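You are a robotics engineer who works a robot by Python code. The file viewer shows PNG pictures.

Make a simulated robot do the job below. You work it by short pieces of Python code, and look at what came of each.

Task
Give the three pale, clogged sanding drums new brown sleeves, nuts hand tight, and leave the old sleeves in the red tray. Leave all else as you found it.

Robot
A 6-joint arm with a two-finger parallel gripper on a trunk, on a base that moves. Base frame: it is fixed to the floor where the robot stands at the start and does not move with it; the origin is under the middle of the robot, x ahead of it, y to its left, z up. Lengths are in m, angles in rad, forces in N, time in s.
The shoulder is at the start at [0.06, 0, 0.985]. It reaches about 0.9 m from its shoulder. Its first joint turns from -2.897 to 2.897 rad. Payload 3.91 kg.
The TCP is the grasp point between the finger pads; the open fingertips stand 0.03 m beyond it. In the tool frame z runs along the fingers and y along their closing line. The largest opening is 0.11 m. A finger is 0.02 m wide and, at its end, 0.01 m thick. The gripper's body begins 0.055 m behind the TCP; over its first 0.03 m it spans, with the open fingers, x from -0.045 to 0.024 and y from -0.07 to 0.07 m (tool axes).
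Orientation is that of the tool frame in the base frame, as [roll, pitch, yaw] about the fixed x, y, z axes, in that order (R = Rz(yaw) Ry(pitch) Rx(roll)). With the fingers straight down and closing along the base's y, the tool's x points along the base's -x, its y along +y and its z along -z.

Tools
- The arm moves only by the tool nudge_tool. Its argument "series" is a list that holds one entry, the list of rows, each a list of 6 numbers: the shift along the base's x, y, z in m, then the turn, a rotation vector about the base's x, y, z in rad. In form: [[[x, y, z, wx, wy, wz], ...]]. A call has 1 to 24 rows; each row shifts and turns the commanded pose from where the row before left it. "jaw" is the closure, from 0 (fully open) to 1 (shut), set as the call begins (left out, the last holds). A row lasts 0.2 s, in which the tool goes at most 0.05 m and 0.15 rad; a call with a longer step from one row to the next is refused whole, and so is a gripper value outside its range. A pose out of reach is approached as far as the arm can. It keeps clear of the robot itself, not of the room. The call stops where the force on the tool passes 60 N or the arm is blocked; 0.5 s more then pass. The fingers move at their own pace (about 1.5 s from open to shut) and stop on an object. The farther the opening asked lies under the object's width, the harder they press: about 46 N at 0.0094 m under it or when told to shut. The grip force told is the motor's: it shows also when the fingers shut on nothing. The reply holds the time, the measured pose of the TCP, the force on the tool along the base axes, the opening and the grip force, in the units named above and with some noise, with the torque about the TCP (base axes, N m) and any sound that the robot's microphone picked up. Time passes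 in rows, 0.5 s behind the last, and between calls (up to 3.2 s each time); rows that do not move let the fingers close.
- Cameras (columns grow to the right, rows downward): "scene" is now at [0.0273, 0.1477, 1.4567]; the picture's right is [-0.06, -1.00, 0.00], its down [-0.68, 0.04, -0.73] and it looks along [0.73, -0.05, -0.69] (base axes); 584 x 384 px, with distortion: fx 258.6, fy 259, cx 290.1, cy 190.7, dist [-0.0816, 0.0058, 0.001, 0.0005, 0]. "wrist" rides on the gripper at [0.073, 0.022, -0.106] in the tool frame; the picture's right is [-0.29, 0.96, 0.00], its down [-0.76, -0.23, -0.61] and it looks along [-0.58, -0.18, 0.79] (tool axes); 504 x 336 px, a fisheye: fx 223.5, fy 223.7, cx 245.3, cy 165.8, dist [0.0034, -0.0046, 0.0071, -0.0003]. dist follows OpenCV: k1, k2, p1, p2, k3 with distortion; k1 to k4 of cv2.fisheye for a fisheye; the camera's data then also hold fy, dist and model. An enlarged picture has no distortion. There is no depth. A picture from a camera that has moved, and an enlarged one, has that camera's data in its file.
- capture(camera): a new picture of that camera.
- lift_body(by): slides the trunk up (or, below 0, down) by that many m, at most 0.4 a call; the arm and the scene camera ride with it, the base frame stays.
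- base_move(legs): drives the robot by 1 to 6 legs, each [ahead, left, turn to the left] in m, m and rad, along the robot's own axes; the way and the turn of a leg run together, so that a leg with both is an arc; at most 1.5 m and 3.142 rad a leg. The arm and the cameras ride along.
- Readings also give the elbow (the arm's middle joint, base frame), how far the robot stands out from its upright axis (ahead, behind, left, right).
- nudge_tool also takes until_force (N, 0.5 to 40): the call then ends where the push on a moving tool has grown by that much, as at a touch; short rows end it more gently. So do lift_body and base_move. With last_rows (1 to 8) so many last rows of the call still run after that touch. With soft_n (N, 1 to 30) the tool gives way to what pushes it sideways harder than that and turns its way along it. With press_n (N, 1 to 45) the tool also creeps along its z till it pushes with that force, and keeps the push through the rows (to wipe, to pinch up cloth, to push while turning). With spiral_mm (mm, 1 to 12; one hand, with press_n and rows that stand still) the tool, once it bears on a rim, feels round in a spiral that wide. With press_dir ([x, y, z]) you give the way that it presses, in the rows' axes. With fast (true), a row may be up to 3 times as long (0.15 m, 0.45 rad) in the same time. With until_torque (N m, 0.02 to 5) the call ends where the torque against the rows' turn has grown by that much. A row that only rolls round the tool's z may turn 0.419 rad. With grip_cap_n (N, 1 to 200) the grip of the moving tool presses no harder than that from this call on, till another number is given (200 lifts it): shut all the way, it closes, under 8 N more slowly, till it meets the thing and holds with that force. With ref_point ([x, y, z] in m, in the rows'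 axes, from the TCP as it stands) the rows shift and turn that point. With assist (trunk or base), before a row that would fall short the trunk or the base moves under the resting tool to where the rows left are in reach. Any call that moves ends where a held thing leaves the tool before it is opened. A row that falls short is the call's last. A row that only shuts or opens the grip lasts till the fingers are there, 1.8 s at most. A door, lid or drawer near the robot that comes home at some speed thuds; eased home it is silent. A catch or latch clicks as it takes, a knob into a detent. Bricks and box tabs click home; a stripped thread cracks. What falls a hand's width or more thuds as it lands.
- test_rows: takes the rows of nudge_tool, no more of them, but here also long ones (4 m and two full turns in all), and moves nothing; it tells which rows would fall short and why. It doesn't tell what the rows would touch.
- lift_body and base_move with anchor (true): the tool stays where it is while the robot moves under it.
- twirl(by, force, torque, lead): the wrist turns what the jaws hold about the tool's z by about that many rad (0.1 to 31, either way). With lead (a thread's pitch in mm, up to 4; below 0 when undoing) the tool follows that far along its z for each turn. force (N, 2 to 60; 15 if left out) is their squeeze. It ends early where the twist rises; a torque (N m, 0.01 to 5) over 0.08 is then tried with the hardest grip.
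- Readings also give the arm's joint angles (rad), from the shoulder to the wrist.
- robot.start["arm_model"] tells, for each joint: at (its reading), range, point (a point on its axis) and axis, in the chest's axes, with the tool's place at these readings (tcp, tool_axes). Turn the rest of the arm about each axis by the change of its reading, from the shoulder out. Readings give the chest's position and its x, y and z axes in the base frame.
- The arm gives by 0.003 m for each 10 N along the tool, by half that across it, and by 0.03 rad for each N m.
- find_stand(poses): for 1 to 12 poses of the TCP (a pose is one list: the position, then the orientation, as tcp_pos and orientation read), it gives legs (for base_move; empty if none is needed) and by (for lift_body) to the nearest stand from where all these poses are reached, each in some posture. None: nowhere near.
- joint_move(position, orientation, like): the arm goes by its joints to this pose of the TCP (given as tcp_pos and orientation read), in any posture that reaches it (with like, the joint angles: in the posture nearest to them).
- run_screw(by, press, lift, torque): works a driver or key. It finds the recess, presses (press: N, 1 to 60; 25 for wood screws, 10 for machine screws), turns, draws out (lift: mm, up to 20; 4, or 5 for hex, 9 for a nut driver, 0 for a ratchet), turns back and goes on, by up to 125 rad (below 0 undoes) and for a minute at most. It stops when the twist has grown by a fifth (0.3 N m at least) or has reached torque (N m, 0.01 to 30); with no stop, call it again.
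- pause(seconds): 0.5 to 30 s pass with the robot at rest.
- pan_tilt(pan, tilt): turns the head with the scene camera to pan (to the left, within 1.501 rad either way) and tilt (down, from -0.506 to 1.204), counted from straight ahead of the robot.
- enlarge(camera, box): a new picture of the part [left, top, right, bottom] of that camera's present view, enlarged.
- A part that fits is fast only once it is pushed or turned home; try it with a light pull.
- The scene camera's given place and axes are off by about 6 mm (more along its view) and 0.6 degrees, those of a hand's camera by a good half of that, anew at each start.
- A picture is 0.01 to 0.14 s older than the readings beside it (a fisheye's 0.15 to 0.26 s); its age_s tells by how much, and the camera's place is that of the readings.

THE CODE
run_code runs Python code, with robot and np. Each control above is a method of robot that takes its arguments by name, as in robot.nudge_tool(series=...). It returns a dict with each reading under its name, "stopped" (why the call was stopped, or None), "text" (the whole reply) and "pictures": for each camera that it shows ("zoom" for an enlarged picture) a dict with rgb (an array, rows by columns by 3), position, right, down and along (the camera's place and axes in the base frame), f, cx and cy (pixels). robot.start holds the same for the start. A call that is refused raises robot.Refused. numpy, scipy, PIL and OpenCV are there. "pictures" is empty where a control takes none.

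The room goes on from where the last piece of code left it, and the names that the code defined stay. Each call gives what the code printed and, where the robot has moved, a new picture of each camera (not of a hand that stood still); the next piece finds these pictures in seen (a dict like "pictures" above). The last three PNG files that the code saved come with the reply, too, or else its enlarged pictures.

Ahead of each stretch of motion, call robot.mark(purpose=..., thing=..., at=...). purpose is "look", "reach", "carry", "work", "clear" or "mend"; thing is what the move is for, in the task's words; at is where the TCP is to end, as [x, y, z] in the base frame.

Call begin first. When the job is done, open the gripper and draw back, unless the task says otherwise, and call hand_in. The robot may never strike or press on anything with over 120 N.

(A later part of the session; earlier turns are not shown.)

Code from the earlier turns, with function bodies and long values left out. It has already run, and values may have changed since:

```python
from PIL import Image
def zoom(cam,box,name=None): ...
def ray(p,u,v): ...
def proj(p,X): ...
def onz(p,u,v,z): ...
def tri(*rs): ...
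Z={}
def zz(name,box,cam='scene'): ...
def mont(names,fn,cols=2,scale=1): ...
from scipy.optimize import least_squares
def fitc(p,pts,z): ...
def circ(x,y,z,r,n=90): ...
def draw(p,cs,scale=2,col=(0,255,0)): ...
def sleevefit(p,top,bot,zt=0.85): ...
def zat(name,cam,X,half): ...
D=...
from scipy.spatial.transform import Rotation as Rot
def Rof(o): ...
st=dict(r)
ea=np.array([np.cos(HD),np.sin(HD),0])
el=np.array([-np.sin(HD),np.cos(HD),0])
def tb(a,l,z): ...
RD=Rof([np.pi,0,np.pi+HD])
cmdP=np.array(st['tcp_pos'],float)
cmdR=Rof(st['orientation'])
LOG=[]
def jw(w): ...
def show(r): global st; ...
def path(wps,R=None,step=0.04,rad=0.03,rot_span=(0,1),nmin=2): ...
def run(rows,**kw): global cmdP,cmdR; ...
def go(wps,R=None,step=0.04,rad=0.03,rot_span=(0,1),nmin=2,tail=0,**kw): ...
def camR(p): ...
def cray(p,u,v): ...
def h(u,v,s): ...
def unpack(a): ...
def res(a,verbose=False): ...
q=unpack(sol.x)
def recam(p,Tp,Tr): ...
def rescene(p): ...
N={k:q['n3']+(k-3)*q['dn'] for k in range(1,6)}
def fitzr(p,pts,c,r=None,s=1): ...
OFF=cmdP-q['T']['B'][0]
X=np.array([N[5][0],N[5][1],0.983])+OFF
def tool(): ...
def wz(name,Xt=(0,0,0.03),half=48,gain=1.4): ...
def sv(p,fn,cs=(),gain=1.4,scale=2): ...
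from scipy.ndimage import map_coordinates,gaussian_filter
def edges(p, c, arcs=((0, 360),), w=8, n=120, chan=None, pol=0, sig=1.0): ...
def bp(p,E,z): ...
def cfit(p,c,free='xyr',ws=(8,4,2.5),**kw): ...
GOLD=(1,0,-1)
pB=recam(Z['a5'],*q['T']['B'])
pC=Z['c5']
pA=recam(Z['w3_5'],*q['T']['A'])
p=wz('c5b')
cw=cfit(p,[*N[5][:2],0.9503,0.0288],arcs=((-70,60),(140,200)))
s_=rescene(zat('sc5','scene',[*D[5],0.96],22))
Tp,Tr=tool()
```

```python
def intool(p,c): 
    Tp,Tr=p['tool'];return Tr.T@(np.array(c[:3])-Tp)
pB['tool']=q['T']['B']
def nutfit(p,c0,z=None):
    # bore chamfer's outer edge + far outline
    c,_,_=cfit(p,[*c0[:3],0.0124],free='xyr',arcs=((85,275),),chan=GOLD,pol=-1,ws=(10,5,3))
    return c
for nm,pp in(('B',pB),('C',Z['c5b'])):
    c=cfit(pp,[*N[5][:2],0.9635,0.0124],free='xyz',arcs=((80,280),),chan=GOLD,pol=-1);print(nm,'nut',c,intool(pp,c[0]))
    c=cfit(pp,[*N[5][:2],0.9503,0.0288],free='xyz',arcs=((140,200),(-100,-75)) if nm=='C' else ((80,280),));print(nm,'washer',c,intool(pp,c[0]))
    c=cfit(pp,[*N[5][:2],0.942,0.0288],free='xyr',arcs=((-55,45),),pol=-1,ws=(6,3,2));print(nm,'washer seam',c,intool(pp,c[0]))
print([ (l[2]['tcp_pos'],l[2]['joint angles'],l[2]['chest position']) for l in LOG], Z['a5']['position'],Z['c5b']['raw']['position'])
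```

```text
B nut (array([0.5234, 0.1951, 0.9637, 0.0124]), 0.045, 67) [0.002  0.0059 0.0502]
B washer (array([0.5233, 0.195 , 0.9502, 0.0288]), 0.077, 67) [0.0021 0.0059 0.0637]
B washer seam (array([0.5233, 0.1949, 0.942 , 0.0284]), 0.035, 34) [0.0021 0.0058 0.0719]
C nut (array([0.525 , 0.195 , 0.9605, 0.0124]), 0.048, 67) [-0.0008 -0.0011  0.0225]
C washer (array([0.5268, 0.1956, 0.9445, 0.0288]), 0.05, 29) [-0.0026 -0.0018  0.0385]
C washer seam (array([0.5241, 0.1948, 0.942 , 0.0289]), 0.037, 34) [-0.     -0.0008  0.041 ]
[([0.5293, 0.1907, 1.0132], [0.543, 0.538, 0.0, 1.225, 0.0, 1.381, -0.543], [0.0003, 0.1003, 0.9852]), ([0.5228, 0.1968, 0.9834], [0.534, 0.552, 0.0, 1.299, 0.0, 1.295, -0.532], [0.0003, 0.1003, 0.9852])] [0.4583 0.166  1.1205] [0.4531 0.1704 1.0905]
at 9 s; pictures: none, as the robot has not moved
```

```python
robot.mark(purpose='work',thing='nut of the largest pale drum (undo)',at=list(cmdP))
d=cmdR@np.array([-0.0004,-0.001,0.0015])
r=run([[*d,0,0,0]]+[[0]*6]*4,jaw=1.0,grip_cap_n=45)
r=run([[0,0,0,0,0,0.03]]*4+[[0]*6]*2,until_torque=0.9)
```

```text
t 9.6 tcp [0.526  0.1964 0.9833] cmd [0.5253 0.1952 0.9826] rot [-0.002   0.0035  0.0006] F [0.1, 0.8, -0.2] M [-0.03, 0.01, -0.02] open 0.0247 gf 45.9 stop None
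   > mean force: [-0.16, 0.44, 0.09]
   > joints allow a turn about the tool's z of: [3.491, -2.443]
t 10.9 tcp [0.5259 0.1964 0.9834] cmd [0.5253 0.1952 0.9826] rot [0.0012 0.001  0.1176] F [-1.9, -0.9, 1.5] M [-0.04, 0.05, -0.15] open 0.0247 gf 45.9 stop None
   > mean force: [-2.3, -0.69, 1.34]
   > joints allow a turn about the tool's z of: [3.665, -2.269]
at 11 s; pictures: scene, wrist
```

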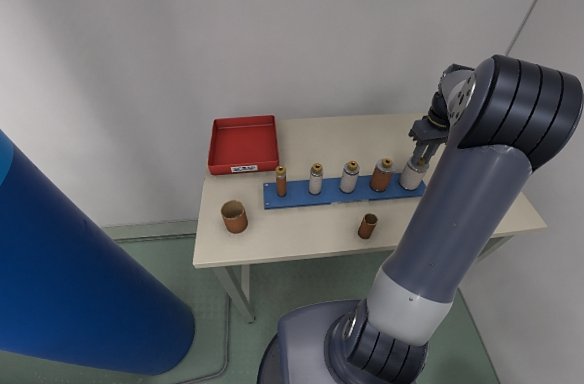

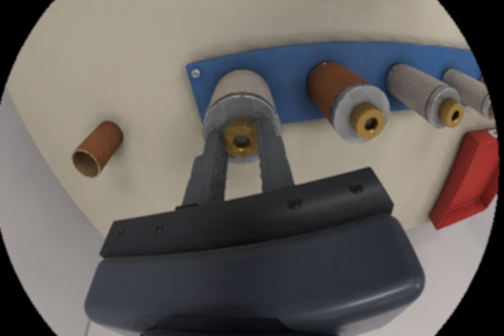

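```python
p=wz('g5a')
r=run([[0,0,0,0,0,0.25]]*8,until_torque=0.3)
p=wz('g5b');mont(['g5a','g5b'],'a.png',2,1.5)
```

```text
t 12.9 tcp [0.5256 0.1964 0.9838] cmd [0.5253 0.1952 0.9826] rot [-0.0003  0.0019  2.1246] F [-2.2, -0.9, 1.9] M [0.0, -0.02, 0.0] open 0.0247 gf 46.3 stop None
   > joints allow a turn about the tool's z of: [5.585, -0.349]
at 13 s; pictures: scene, wrist, a.png
```

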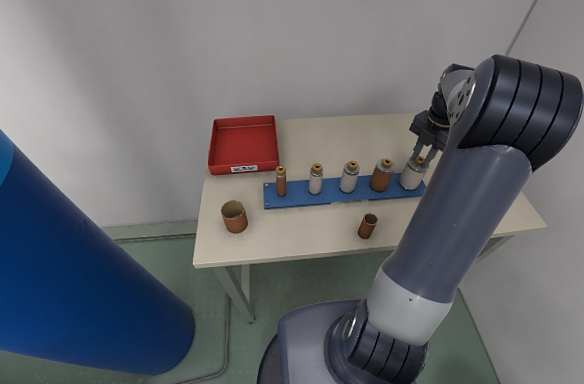

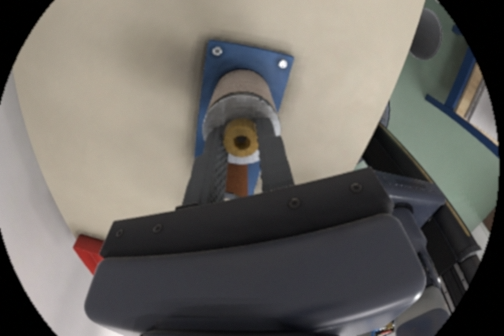

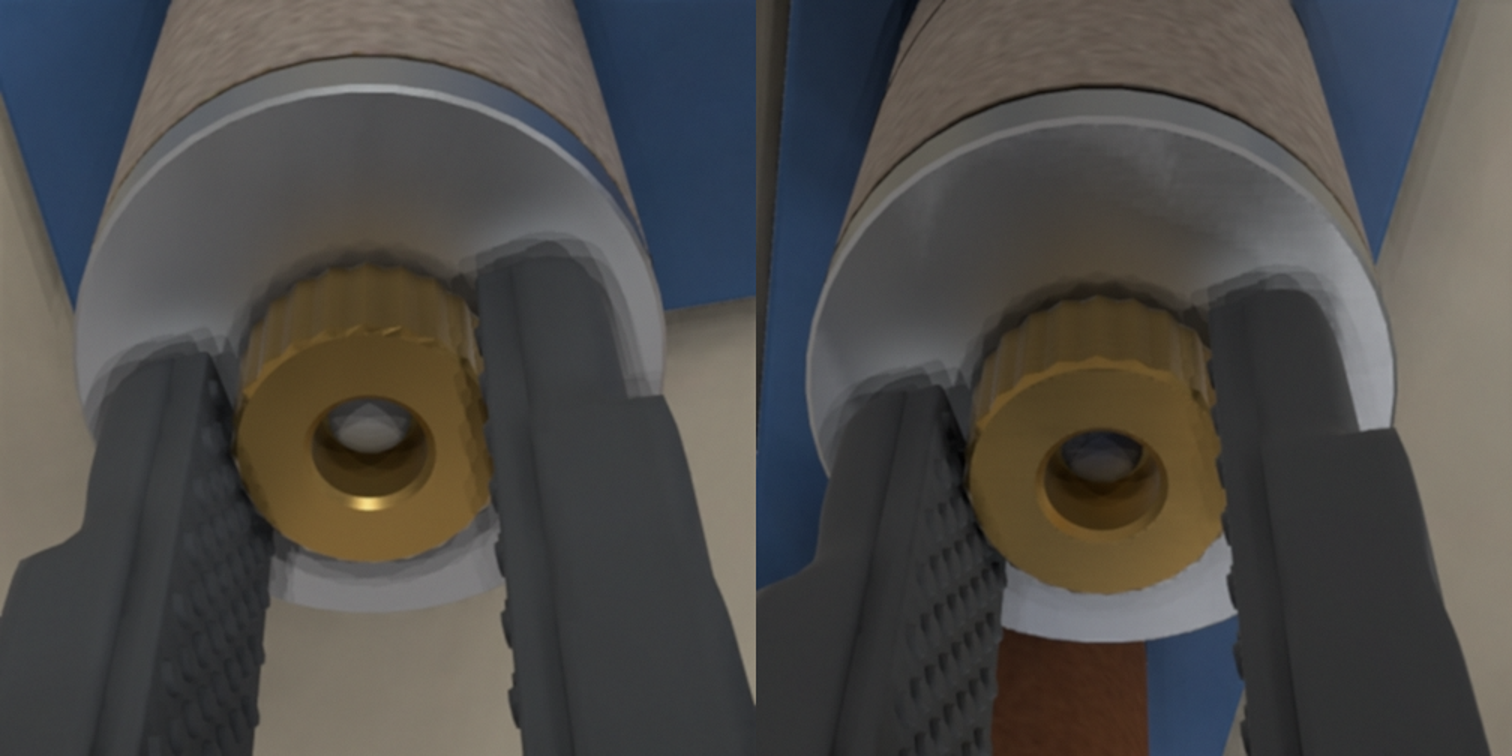

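```python
AX={5:cmdP[:2]+np.array([-0.0003,-0.0001])};ZN0=cmdP[2]
def sync(r):
    global cmdP,cmdR
    cmdP=np.array(r['tcp_pos'],float);cmdR=Rof(r['orientation']);show(r)
r=robot.twirl(by=-31,force=15,lead=-1.5);sync(r)
p=wz('t5');sv(p,'a.png')
```

```text
t 81.4 tcp [0.5249 0.195  0.9885] cmd [0.5249 0.195  0.9885] rot [-0.0038  0.0088  2.1316] F [0.0, 0.0, -0.2] M [-0.04, 0.02, 0.01] open 0.0396 gf 0.0 stop None
   > mean force: [0.24, 0.38, -0.32]
   > fingers rolled: -15.708
   > strokes: 6
at 81 s; pictures: scene, wrist, a.png
```

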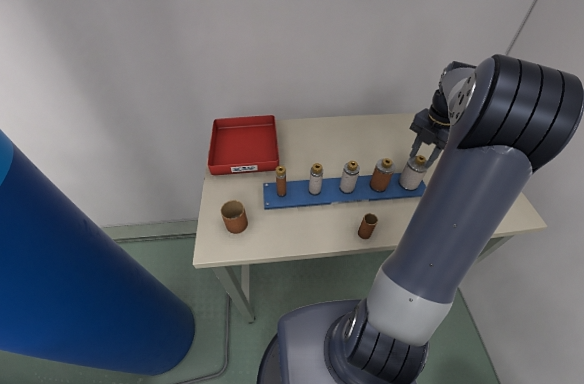

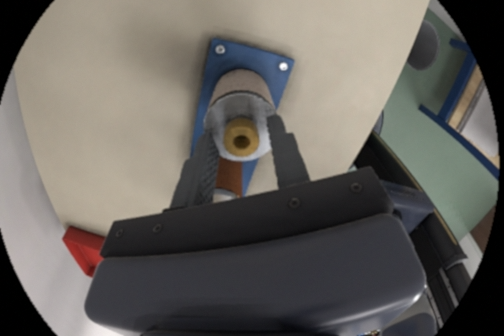

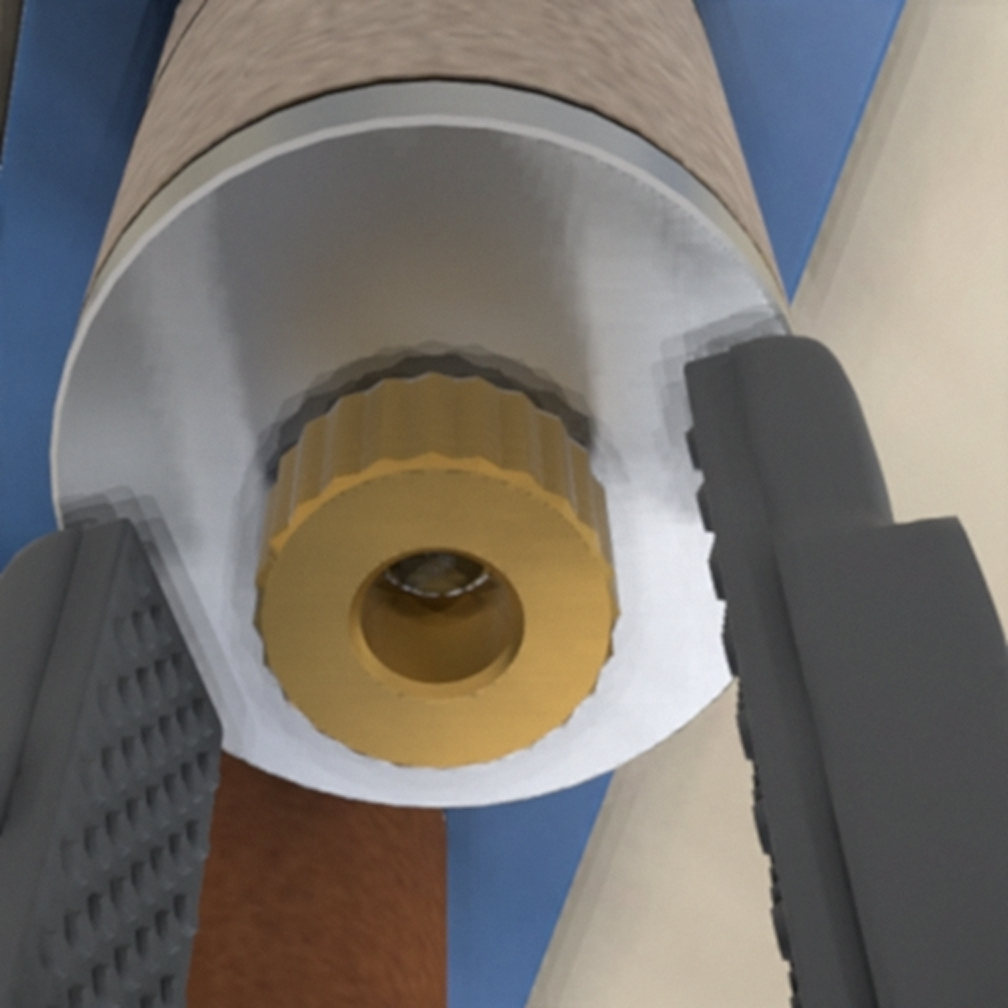

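```python
c=cfit(Z['t5'],[*N[5][:2],0.9675,0.0124],free='xyz',arcs=((80+122,280+122),),chan=GOLD,pol=-1,ws=(14,6,3));print(c,intool(Z['t5'],c[0]))
r=robot.twirl(by=-15,force=15,lead=-1.5);sync(r)
p=wz('t5b');sv(p,'a.png')
```

```text
(array([0.5249, 0.1942, 0.9668, 0.0124]), 0.105, 67) [0.0008 0.     0.0206]
t 110.2 tcp [0.5243 0.1965 0.9946] cmd [0.5243 0.1965 0.9946] rot [-0.0033 -0.0025  2.1316] F [0.5, 0.7, 0.3] M [-0.01, -0.03, -0.01] open 0.0254 gf 12.4 stop it has come off its thread and is still held
   > fingers rolled: -6.283
   > strokes: 3
   > stopped: it has come off its thread and is still held
at 110 s; pictures: scene, wrist, a.png
```

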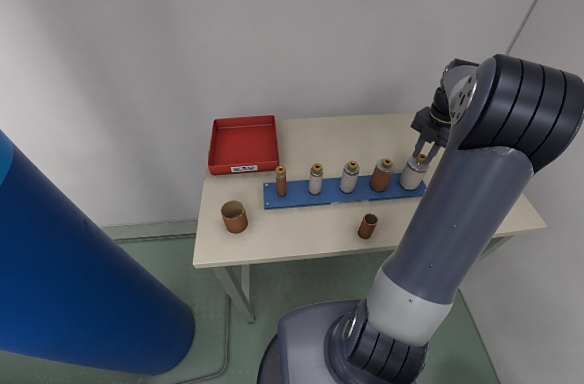

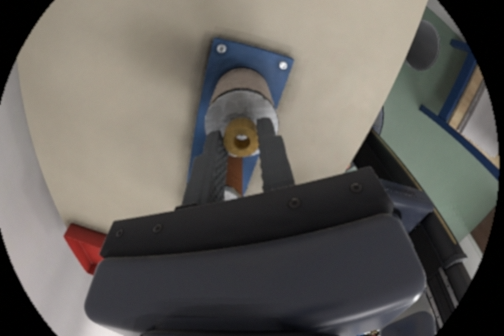

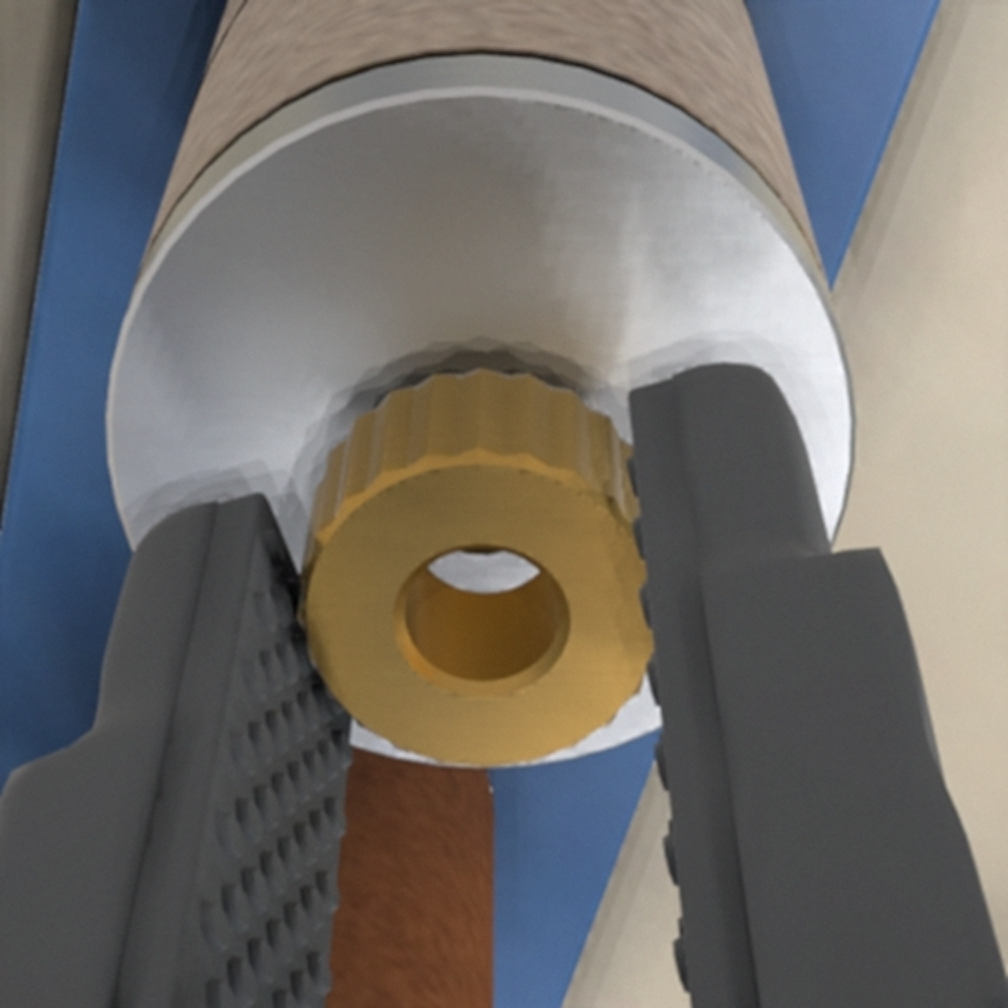

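```python
PN=tb(0.425,-0.215,0);PW=tb(0.425,-0.135,0)
robot.mark(purpose='carry',thing='nut of the largest pale drum',at=list(PN+[0,0,0.888]))
r=go([cmdP+[0,0,0.02],PN+[0,0,1.005],PN+[0,0,0.898]],R=RD,step=0.03,rad=0.04,rot_span=(0.02,0.8),jaw=1.0,grip_cap_n=20)
r=run([[0,0,-0.002,0,0,0]]*9,until_force=3)
p=wz('pn5');sv(p,'a.png')
```

```text
t 114.7 tcp [0.4668 0.0906 0.8986] cmd [0.4678 0.0893 0.898 ] rot [-0.0035  0.0036  0.0006] F [0.6, -0.2, -1.3] M [0.0, -0.02, 0.01] open 0.0249 gf 17.2 stop None
   > joints allow a turn about the tool's z of: [3.665, -2.094]
t 117.0 tcp [0.4689 0.09   0.8846] cmd [0.4689 0.09   0.8846] rot [-0.0051  0.0024  0.0006] F [-0.5, 0.1, 2.1] M [-0.01, -0.02, -0.03] open 0.0249 gf 17.1 stop stopped in row 9: the force on the tool changed by as much as was asked; the commanded pose now lies on the row's line, as far along as the tool got
   > joints allow a turn about the tool's z of: [3.665, -2.094]
   > stopped in row 9: the force on the tool changed by as much as was asked; the commanded pose now lies on the row's line, as far along as the tool got
at 117 s; pictures: scene, wrist, a.png
```

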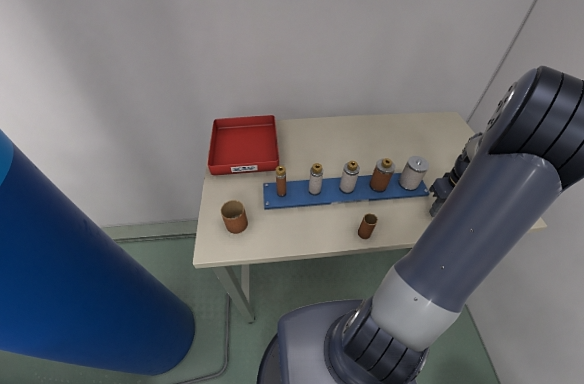

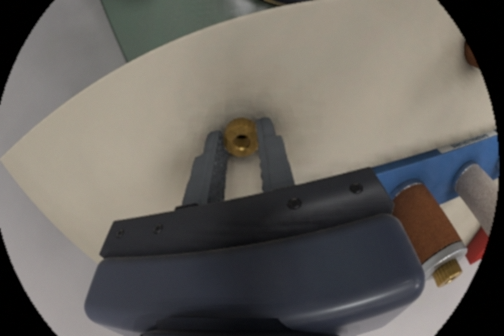

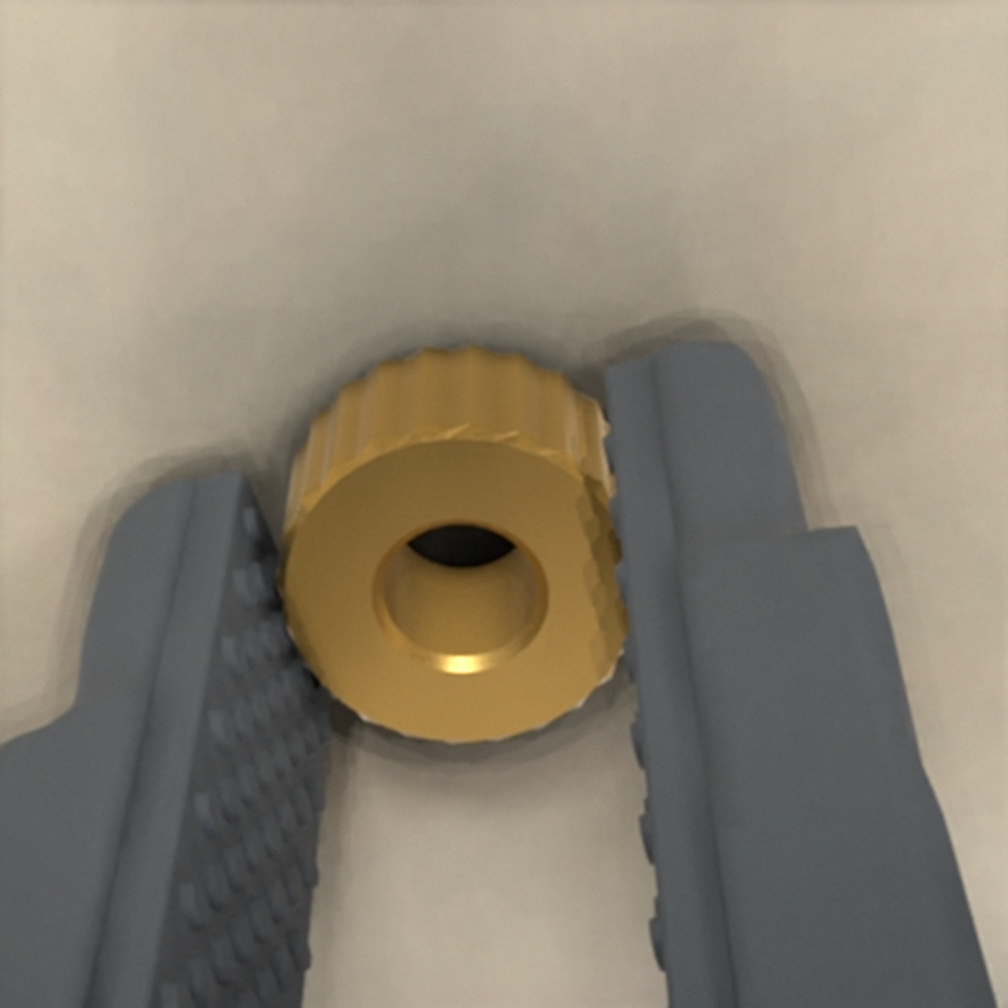

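```python
def run(rows,**kw):
    global cmdP,cmdR
    while rows:
        ch,rows=rows[:24],rows[24:]
        r=robot.nudge_tool(series=[ch],**kw)
        if 'press_n' in kw or 'soft_n' in kw:
            sync(r);return r
        if r['stopped']:
            # the aim stays on the rows' line: take only the way along it from the reading
            m=np.array(r['tcp_pos']);pts=cmdP+np.r_[np.zeros((1,3)),np.cumsum(np.array(ch)[:,:3],0)]
            fine=np.concatenate([np.linspace(pts[i],pts[i+1],50) for i in range(len(pts)-1)])
            cmdP=fine[np.linalg.norm(fine-m,axis=1).argmin()]
            if np.abs(np.array(ch)[:,3:]).max()>1e-6:
                e=Rot.from_matrix(Rof(r['orientation'])@cmdR.T).as_rotvec();cmdR=Rot.from_rotvec([0,0,e[2]]).as_matrix()@cmdR
            show(r);return r
        for w in ch:
            cmdP=cmdP+w[:3];cmdR=Rot.from_rotvec(w[3:]).as_matrix()@cmdR
    show(r);return r
cmdP=np.array([0.4678,0.0893,0.8846]);cmdR=RD.copy()
OFF=np.zeros(3)
Z['pn5']=recam(Z['pn5']['raw'],*tool());Z['pn5']['tool']=tool()
c=cfit(Z['pn5'],[*cmdP[:2],cmdP[2]-0.021,0.0056],free='xyr',ws=(10,4,2));print('bore',c,intool(Z['pn5'],c[0]))
NUTP={5:cmdP.copy()}
robot.mark(purpose='reach',thing='washer of the largest pale drum',at=[*AX[5],0.973])
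rows=[[0]*6]*2+path([cmdP+[0,0,0.125],[*AX[5],1.01],[*AX[5],0.973]],step=0.035,rad=0.04)
r=run(rows,jaw=jw(0.074))
p=wz('w5',half=60);sv(p,'a.png',[(*AX[5],0.9486,0.0288)])
s_=rescene(zat('sw5','scene',[*D[5],0.95],22));sv(s_,'b.png')
```

```text
bore (array([0.4669, 0.0893, 0.8636, 0.0055]), 0.091, 120) [0.0007 0.0005 0.021 ]
t 121.1 tcp [0.5233 0.193  0.972 ] cmd [0.525  0.1951 0.973 ] rot [-0.0068  0.0062  0.0006] F [0.4, 0.5, 0.6] M [-0.01, 0.0, 0.0] open 0.0747 gf 0.1 stop None
   > joints allow a turn about the tool's z of: [3.491, -2.443]
at 121 s; pictures: scene, wrist, a.png, b.png
```

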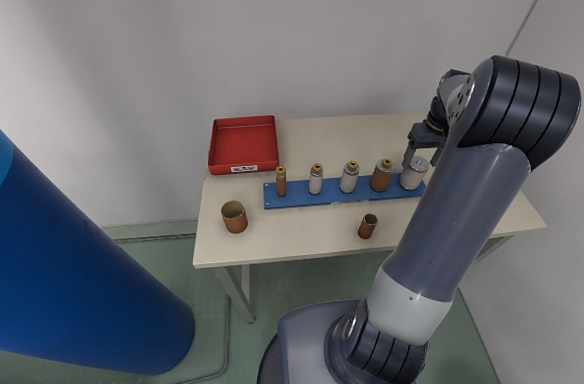

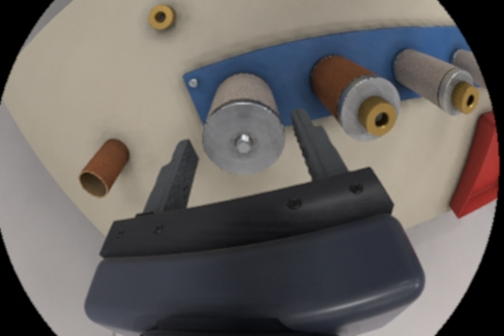

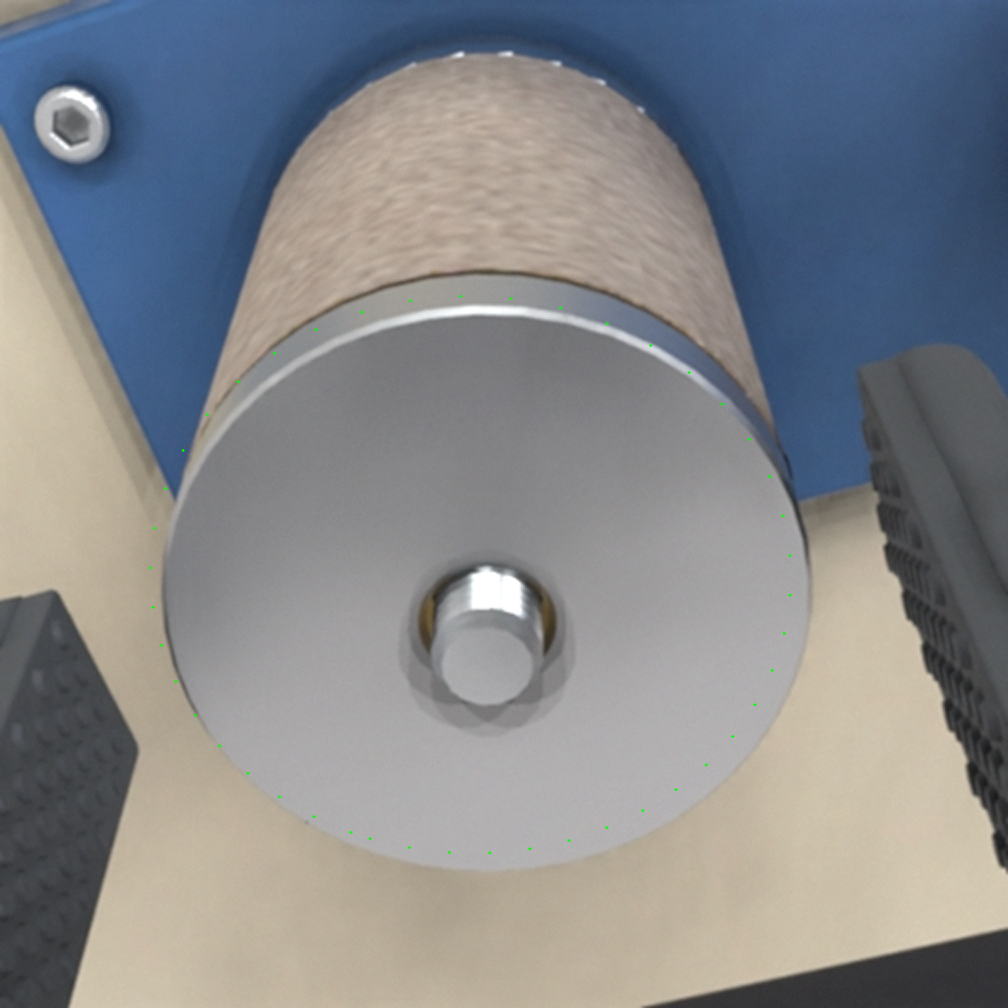

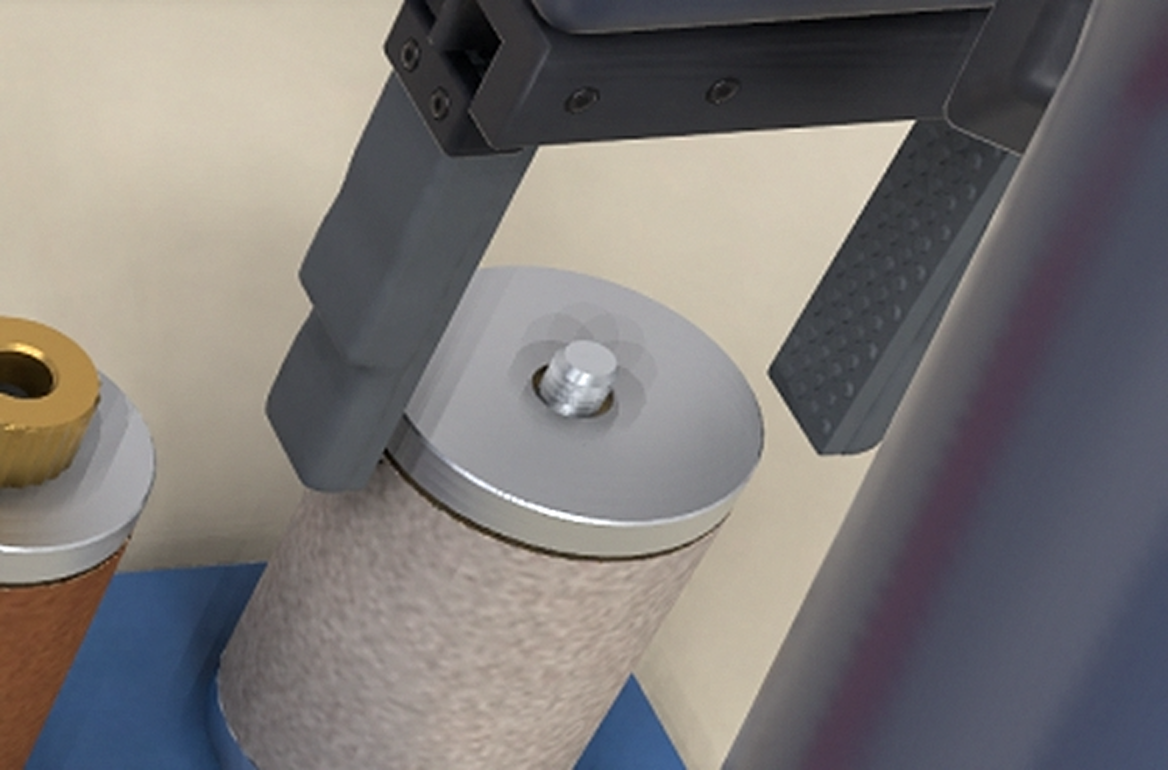

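```python
print(st['joint angles'],sum(np.array(st['joint angles'])[[1,3,5]])-np.pi)
am=robot.start['arm_model']
def fk(r):
    R=np.array(am['tool_axes']).T;P=np.array(am['tcp'])
    for i in reversed(range(7)):
        ax=np.array(am['axis'][i]);
        if np.linalg.norm(ax)<0.5: continue
        M=Rot.from_rotvec(ax/np.linalg.norm(ax)*(r['joint angles'][i]-am['at'][i])).as_matrix();pt=np.array(am['point'][i])
        P=pt+M@(P-pt);R=M@R
    C=Rot.from_rotvec([0,0,0.6585]).as_matrix()
    return np.array(r['chest position'])+C@P,C@R
for c_,R_,r_ in LOG:
    P,R=fk(r_);print(r_['t'],'cmd',c_,'fk-cmd',(P-c_)*1000,'read-cmd',(r_['tcp_pos']-c_)*1000,'tilt',R[:2,2],Rof(r_['orientation'])[:2,2])
p=Z['w5']
c=cfit(p,[*AX[5],0.9486,0.0288],free='xyz',arcs=((100,260),),ws=(12,5,2));print('far arc, r fixed',c,intool(p,c[0]))
c2=cfit(p,c[0],free='xyr',arcs=((100,260),(-60,60)),ws=(4,2));print('all',c2,intool(p,c2[0]))
c3=cfit(p,[*c[0][:2],c[0][2]-0.008,0.0288],free='z',arcs=((-50,40),),pol=-1,ws=(6,3));print('seam',c3,intool(p,c3[0]))
s_=rescene(Z['sw5']);Tp,Tr=tool()
for sx in (1,-1): print(proj(s_,Tp+Tr@[sx*0.0097,-0.0377,0.03])*2+0.5)
print(cfit(s_,[*N[5][:2],0.9503,0.0288],free='z',arcs=((-90,20),(170,260))),cfit(s_,[*N[5][:2],0.942,0.0288],free='z',arcs=((-10,70),),ws=(4,2)))
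```

```text
[0.539, 0.565, 0.0, 1.314, -0.003, 1.265, -0.536] 0.002407346410207012
7.3 cmd [0.5295 0.192  1.015 ] fk-cmd [-0.7781  0.4716 -0.2016] read-cmd [-0.2 -1.3 -1.8] tilt [-0.0022  0.    ] [-0.0027 -0.0014]
8.5 cmd [0.5243 0.1958 0.9841] fk-cmd [-1.4087  0.3908  0.2719] read-cmd [-1.5354  1.0421 -0.7262] tilt [-0.0042 -0.0002] [-0.0035 -0.002 ]
9.6 cmd [0.5253 0.1952 0.9826] fk-cmd [-1.0434  1.2003  1.5886] read-cmd [0.7371 1.1897 0.6738] tilt [-0.0032 -0.0001] [-0.0035 -0.002 ]
10.9 cmd [0.5253 0.1952 0.9826] fk-cmd [-1.4233  1.4866  1.9198] read-cmd [0.6371 1.1897 0.7738] tilt [-0.0004  0.0022] [-0.0011  0.0011]
12.9 cmd [0.5253 0.1952 0.9826] fk-cmd [-1.2895  0.6582  2.3999] read-cmd [0.3371 1.1897 1.1738] tilt [ 0.001  -0.0015] [-0.0006 -0.0015]
81.4 cmd [0.5249 0.195  0.9885] fk-cmd [-0.7854  0.9164  1.292 ] read-cmd [0. 0. 0.] tilt [-0.0003 -0.0066] [-0.0007 -0.0078]
110.2 cmd [0.5243 0.1965 0.9946] fk-cmd [-0.5014 -0.5966  1.0925] read-cmd [0. 0. 0.] tilt [ 0.004  -0.0012] [0.0034 0.0005]
114.7 cmd [0.4678 0.0893 0.898 ] fk-cmd [-0.8988 -0.6578  1.958 ] read-cmd [-1.0369  1.2768  0.6   ] tilt [-0.0036 -0.0035] [-0.0036 -0.0035]
117.0 cmd [0.4689 0.09   0.8846] fk-cmd [-1.8292 -0.482   0.1353] read-cmd [0. 0. 0.] tilt [-0.0046 -0.0033] [-0.0024 -0.0051]
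121.1 cmd [0.525  0.1951 0.973 ] fk-cmd [-0.5829 -1.7864  0.4608] read-cmd [-1.6629 -2.1103 -1.    ] tilt [-0.0018 -0.0028] [-0.0061 -0.0068]
far arc, r fixed (array([0.5244, 0.1966, 0.9512, 0.0288]), 0.07, 54) [-0.0005  0.0015  0.0218]
all (array([0.5247, 0.1967, 0.9512, 0.0286]), 0.044, 94) [-0.0007  0.0014  0.0218]
seam (array([0.5244, 0.1966, 0.944 , 0.0288]), 0.039, 30) [-0.0005  0.0015  0.029 ]
[[811.7212 444.2284]]
[[759.6918 357.8674]]
(array([0.5236, 0.1954, 0.9497, 0.0288]), 0.181, 67) (array([0.5236, 0.1954, 0.941 , 0.0288]), 0.076, 27)
at 121 s; pictures: none, as the robot has not moved
```

```python
d=cmdR@np.array([-0.0005,0.0015,-0.0023])
r=run([[*d,0,0,0]]+[[0]*6]*4,jaw=1.0,grip_cap_n=20)
AX[5]=cmdP[:2].copy();ZW={5:cmdP[2]}
p=wz('w5g',half=60)
robot.mark(purpose='carry',thing='washer of the largest pale drum',at=list(PW+[0,0,0.882]))
r=run([[0,0,0.003,0,0,0]]+[[0,0,0.005,0,0,0]]*3,until_force=10)
p=wz('w5l',half=60);mont(['w5g','w5l'],'a.png',2,1.5)
s_=rescene(zat('sw5l','scene',[*D[5],0.95],22));sv(s_,'b.png')
```

```text
t 122.4 tcp [0.5242 0.1946 0.975 ] cmd [0.5244 0.1966 0.9753] rot [-0.0006 -0.0018  0.0016] F [0.7, -0.3, 0.7] M [0.0, -0.05, 0.01] open 0.0581 gf 17.2 stop None
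   > mean force: [-0.41, 0.09, 0.13]
   > joints allow a turn about the tool's z of: [3.491, -2.443]
t 123.6 tcp [0.5247 0.1966 0.992 ] cmd [0.5244 0.1966 0.9933] rot [-0.0013 -0.001   0.0016] F [0.6, -1.1, -1.5] M [0.0, 0.01, 0.0] open 0.0579 gf 17.2 stop None
   > joints allow a turn about the tool's z of: [3.491, -2.443]
at 124 s; pictures: scene, wrist, a.png, b.png
```

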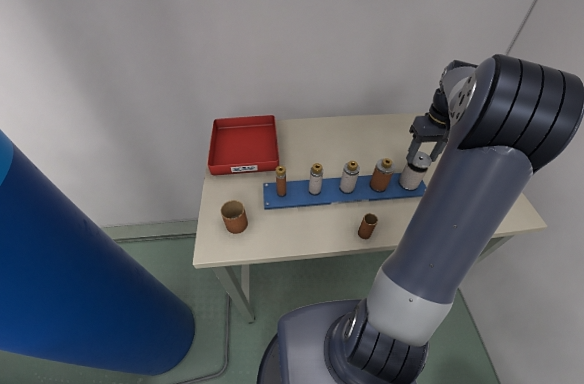

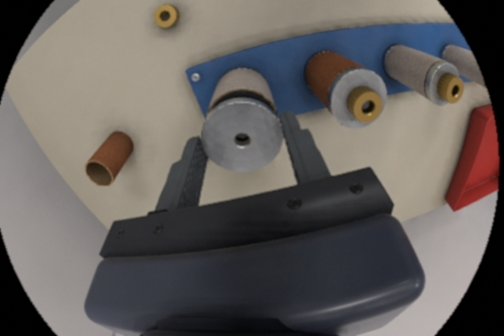

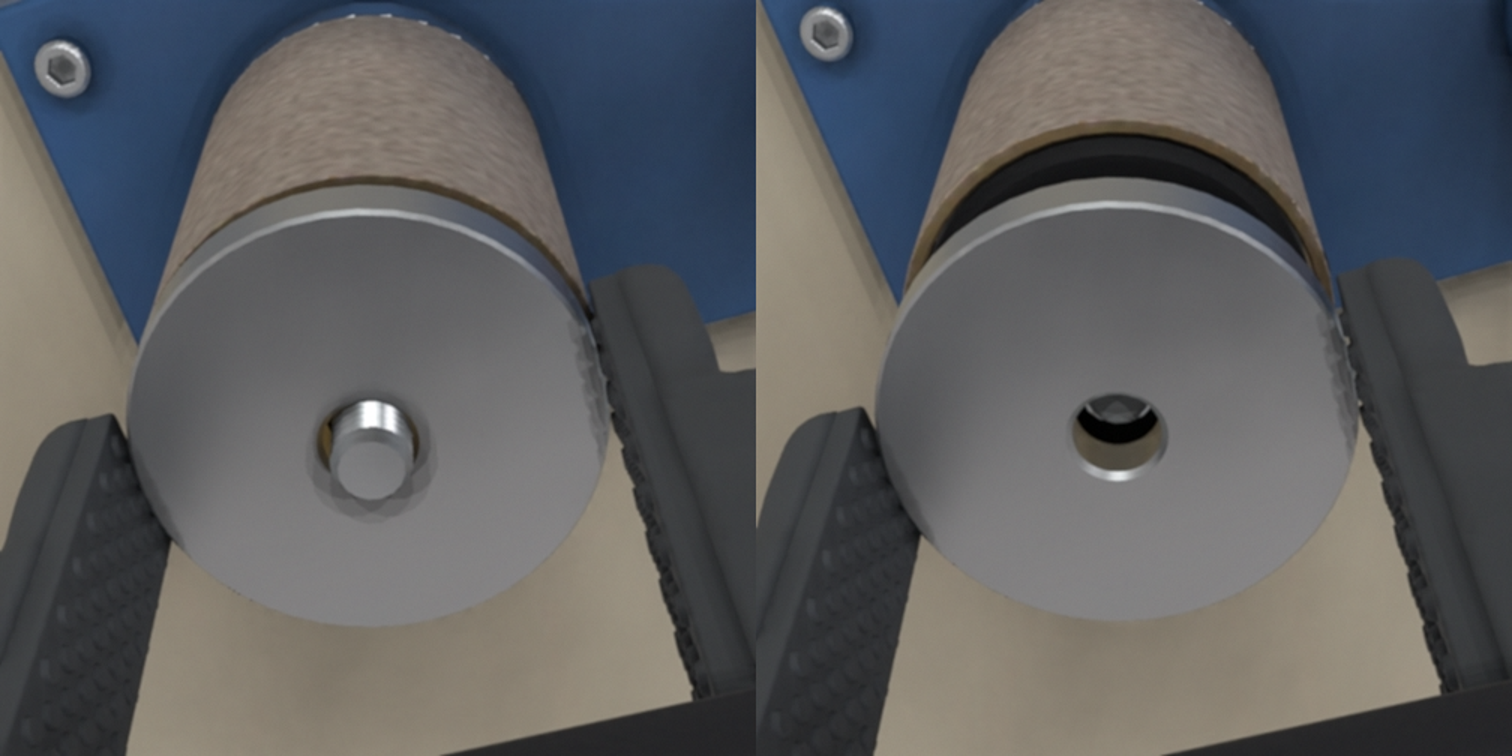

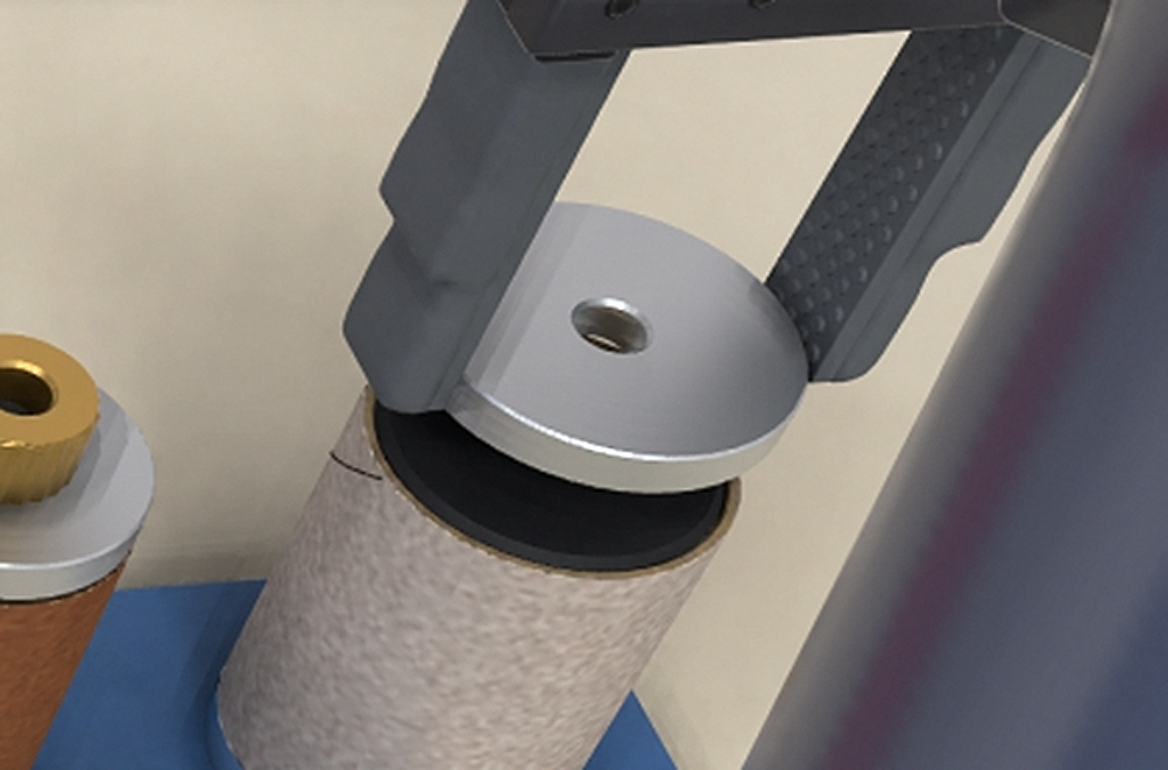

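```python
def held(p,ztool,r,arcs=((100,260),),free='xyz',ws=(12,5,2),**kw):
    Tp,Tr=p['tool'];c=cfit(p,[*Tp[:2],Tp[2]-ztool,r],free=free,arcs=arcs,ws=ws,**kw);return intool(p,c[0]),c[0][3],c[1:]
print('held washer',held(Z['w5g'],0.024,0.0288,((115,215),)),held(Z['w5l'],0.024,0.0288,((115,215),)))
r=go([cmdP+[0,0,0.018],PW+[0,0,1.005],PW+[0,0,0.889]],step=0.035,rad=0.035)
r=run([[0,0,-0.002,0,0,0]]*7,until_force=3)
WASP={5:cmdP.copy()}
p=wz('pw5',half=60);sv(p,'a.png');print(held(p,0.024,0.0288,((115,215),)))
```

```text
held washer (array([0.0019, 0.0007, 0.0222]), np.float64(0.0288), (0.059, 34)) (array([0.0019, 0.0006, 0.0222]), np.float64(0.0288), (0.062, 34))
t 125.7 tcp [0.4184 0.1525 0.8891] cmd [0.419  0.1527 0.889 ] rot [0.0003 0.0002 0.0016] F [0.0, -0.2, -2.4] M [-0.02, -0.02, -0.02] open 0.0579 gf 17.2 stop None
   > joints allow a turn about the tool's z of: [3.491, -2.269]
t 127.2 tcp [0.4201 0.1512 0.8823] cmd [0.419  0.1527 0.8823] rot [-0.0013 -0.001   0.0016] F [0.1, 0.8, -0.4] M [-0.01, 0.01, 0.01] open 0.0579 gf 17.3 stop stopped in row 5: the force on the tool changed by as much as was asked; the commanded pose now lies on the row's line, as far along as the tool got
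   > joints allow a turn about the tool's z of: [3.491, -2.269]
   > stopped in row 5: the force on the tool changed by as much as was asked; the commanded pose now lies on the row's line, as far along as the tool got
(array([0.0003, 0.0003, 0.0237]), np.float64(0.0288), (0.006, 34))
at 127 s; pictures: scene, wrist, a.png
```

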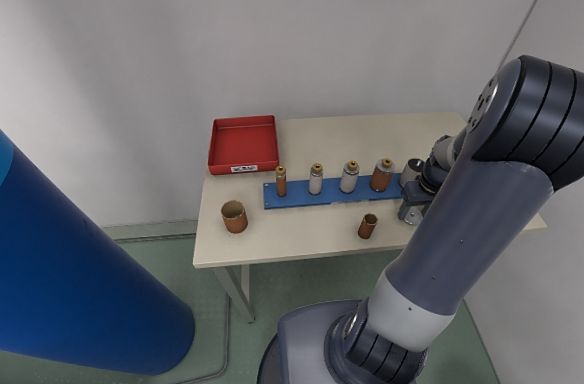

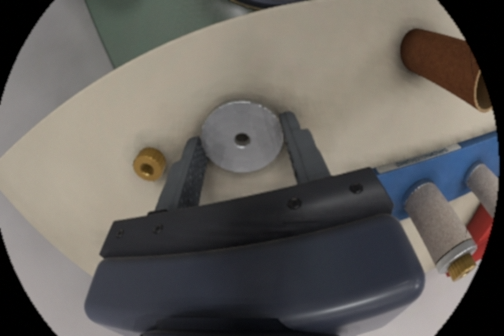

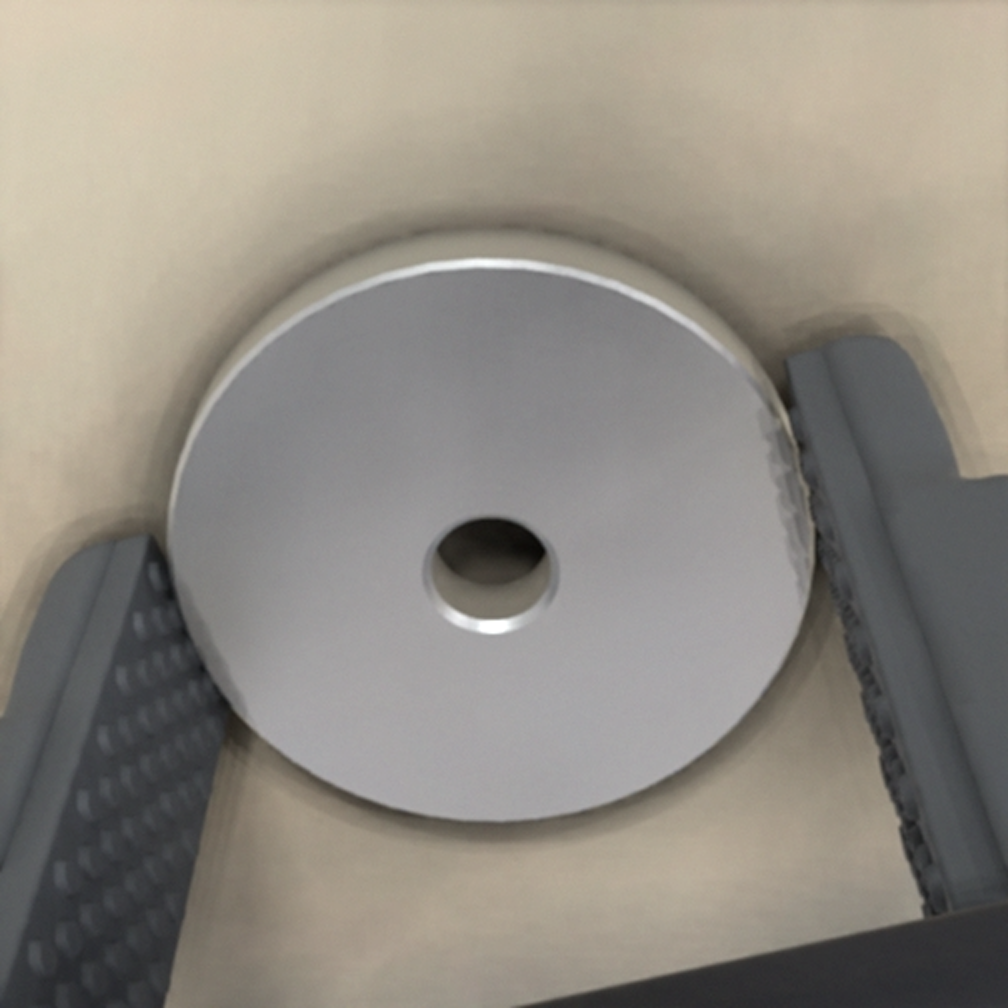

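```python
ZS=0.938
robot.mark(purpose='reach',thing='old sleeve of the largest pale drum',at=[*AX[5],ZS])
rows=[[0]*6]*2+path([cmdP+[0,0,0.12],[*AX[5],1.005],[*AX[5],ZS]],step=0.035,rad=0.035)
r=run(rows,jaw=jw(0.074))
p=wz('s5',Xt=(0,0,0.005),half=70);sv(p,'a.png',[(*AX[5],0.940,0.029)])
```

```text
t 130.2 tcp [0.5251 0.1966 0.9387] cmd [0.5244 0.1966 0.938 ] rot [0.0003 0.0002 0.0016] F [-0.2, -0.1, 0.4] M [0.0, -0.01, 0.01] open 0.0738 gf 0.1 stop None
   > joints allow a turn about the tool's z of: [3.491, -2.443]
at 130 s; pictures: scene, wrist, a.png
```

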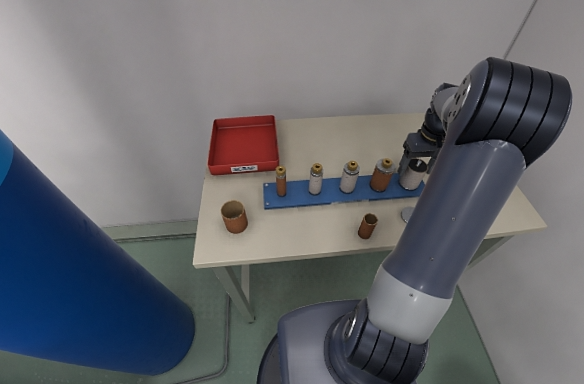

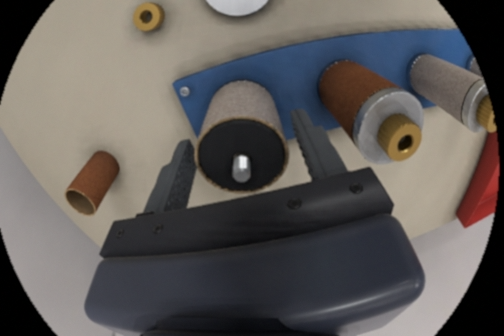

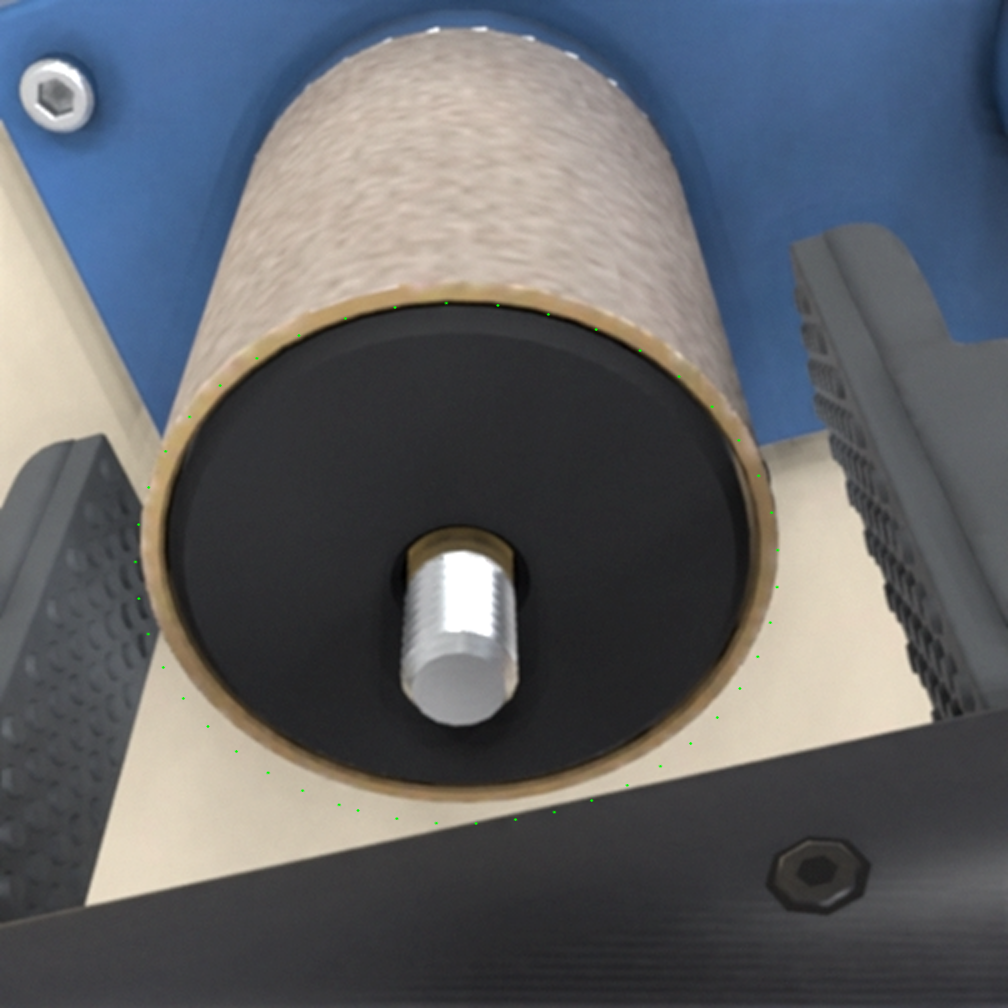

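```python
p=Z['s5']
o=held(p,0.0,0.029,((105,255),),ws=(14,5,2),pol=1);print('outer far arc',o)
Tp,Tr=tool();c0=Tp+Tr@o[0]
ci=cfit(p,[*c0,0.027],free='xyr',pol=1,ws=(4,2));print('inner',ci,intool(p,ci[0]))
co=cfit(p,[*c0,0.029],free='xyr',arcs=((110,250),(-50,50)),chan=(1,0,-1),pol=-1,ws=(4,2));print('outer',co,intool(p,co[0]))
d=cmdR@np.array([*intool(p,ci[0])[:2],0]);print(d)
r=run([[*d,0,0,0]]+[[0]*6]*4,jaw=1.0,grip_cap_n=15)
AX[5]=cmdP[:2].copy()
p=wz('s5g',Xt=(0,0,0.005),half=70)
robot.mark(purpose='work',thing='old sleeve of the largest pale drum (pull off)',at=[*AX[5],ZS+0.1])
r=run([[0,0,0.004,0,0,0]]*5+[[0]*6]*2,until_force=15)
p=wz('s5l',Xt=(0,0,0.005),half=70);mont(['s5g','s5l'],'a.png',2,1.5)
```

```text
outer far arc (array([0.0007, 0.0005, 0.0003]), np.float64(0.029), (0.01, 50))
inner (array([0.5234, 0.1966, 0.9377, 0.0272]), 0.064, 120) [0.0008 0.0006 0.0003]
outer (array([0.5237, 0.1965, 0.9377, 0.0289]), 0.077, 81) [0.0007 0.0004 0.0003]
[-0.001  0.     0.   ]
t 132.3 tcp [0.5246 0.1961 0.9389] cmd [0.5234 0.1966 0.938 ] rot [-0.0032  0.0051  0.0026] F [0.2, 0.1, 1.3] M [0.03, 0.03, 0.01] open 0.0588 gf 11.4 stop None
   > mean force: [-0.01, -0.35, 1.39]
   > joints allow a turn about the tool's z of: [3.491, -2.443]
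t 133.9 tcp [0.5237 0.1951 0.9591] cmd [0.5234 0.1966 0.958 ] rot [-0.0032  0.0051  0.0026] F [-0.3, -0.7, 0.1] M [0.0, 0.01, -0.01] open 0.0588 gf 11.7 stop None
   > mean force: [-0.2, -0.05, -0.31]
   > joints allow a turn about the tool's z of: [3.491, -2.443]
at 134 s; pictures: scene, wrist, a.png
```

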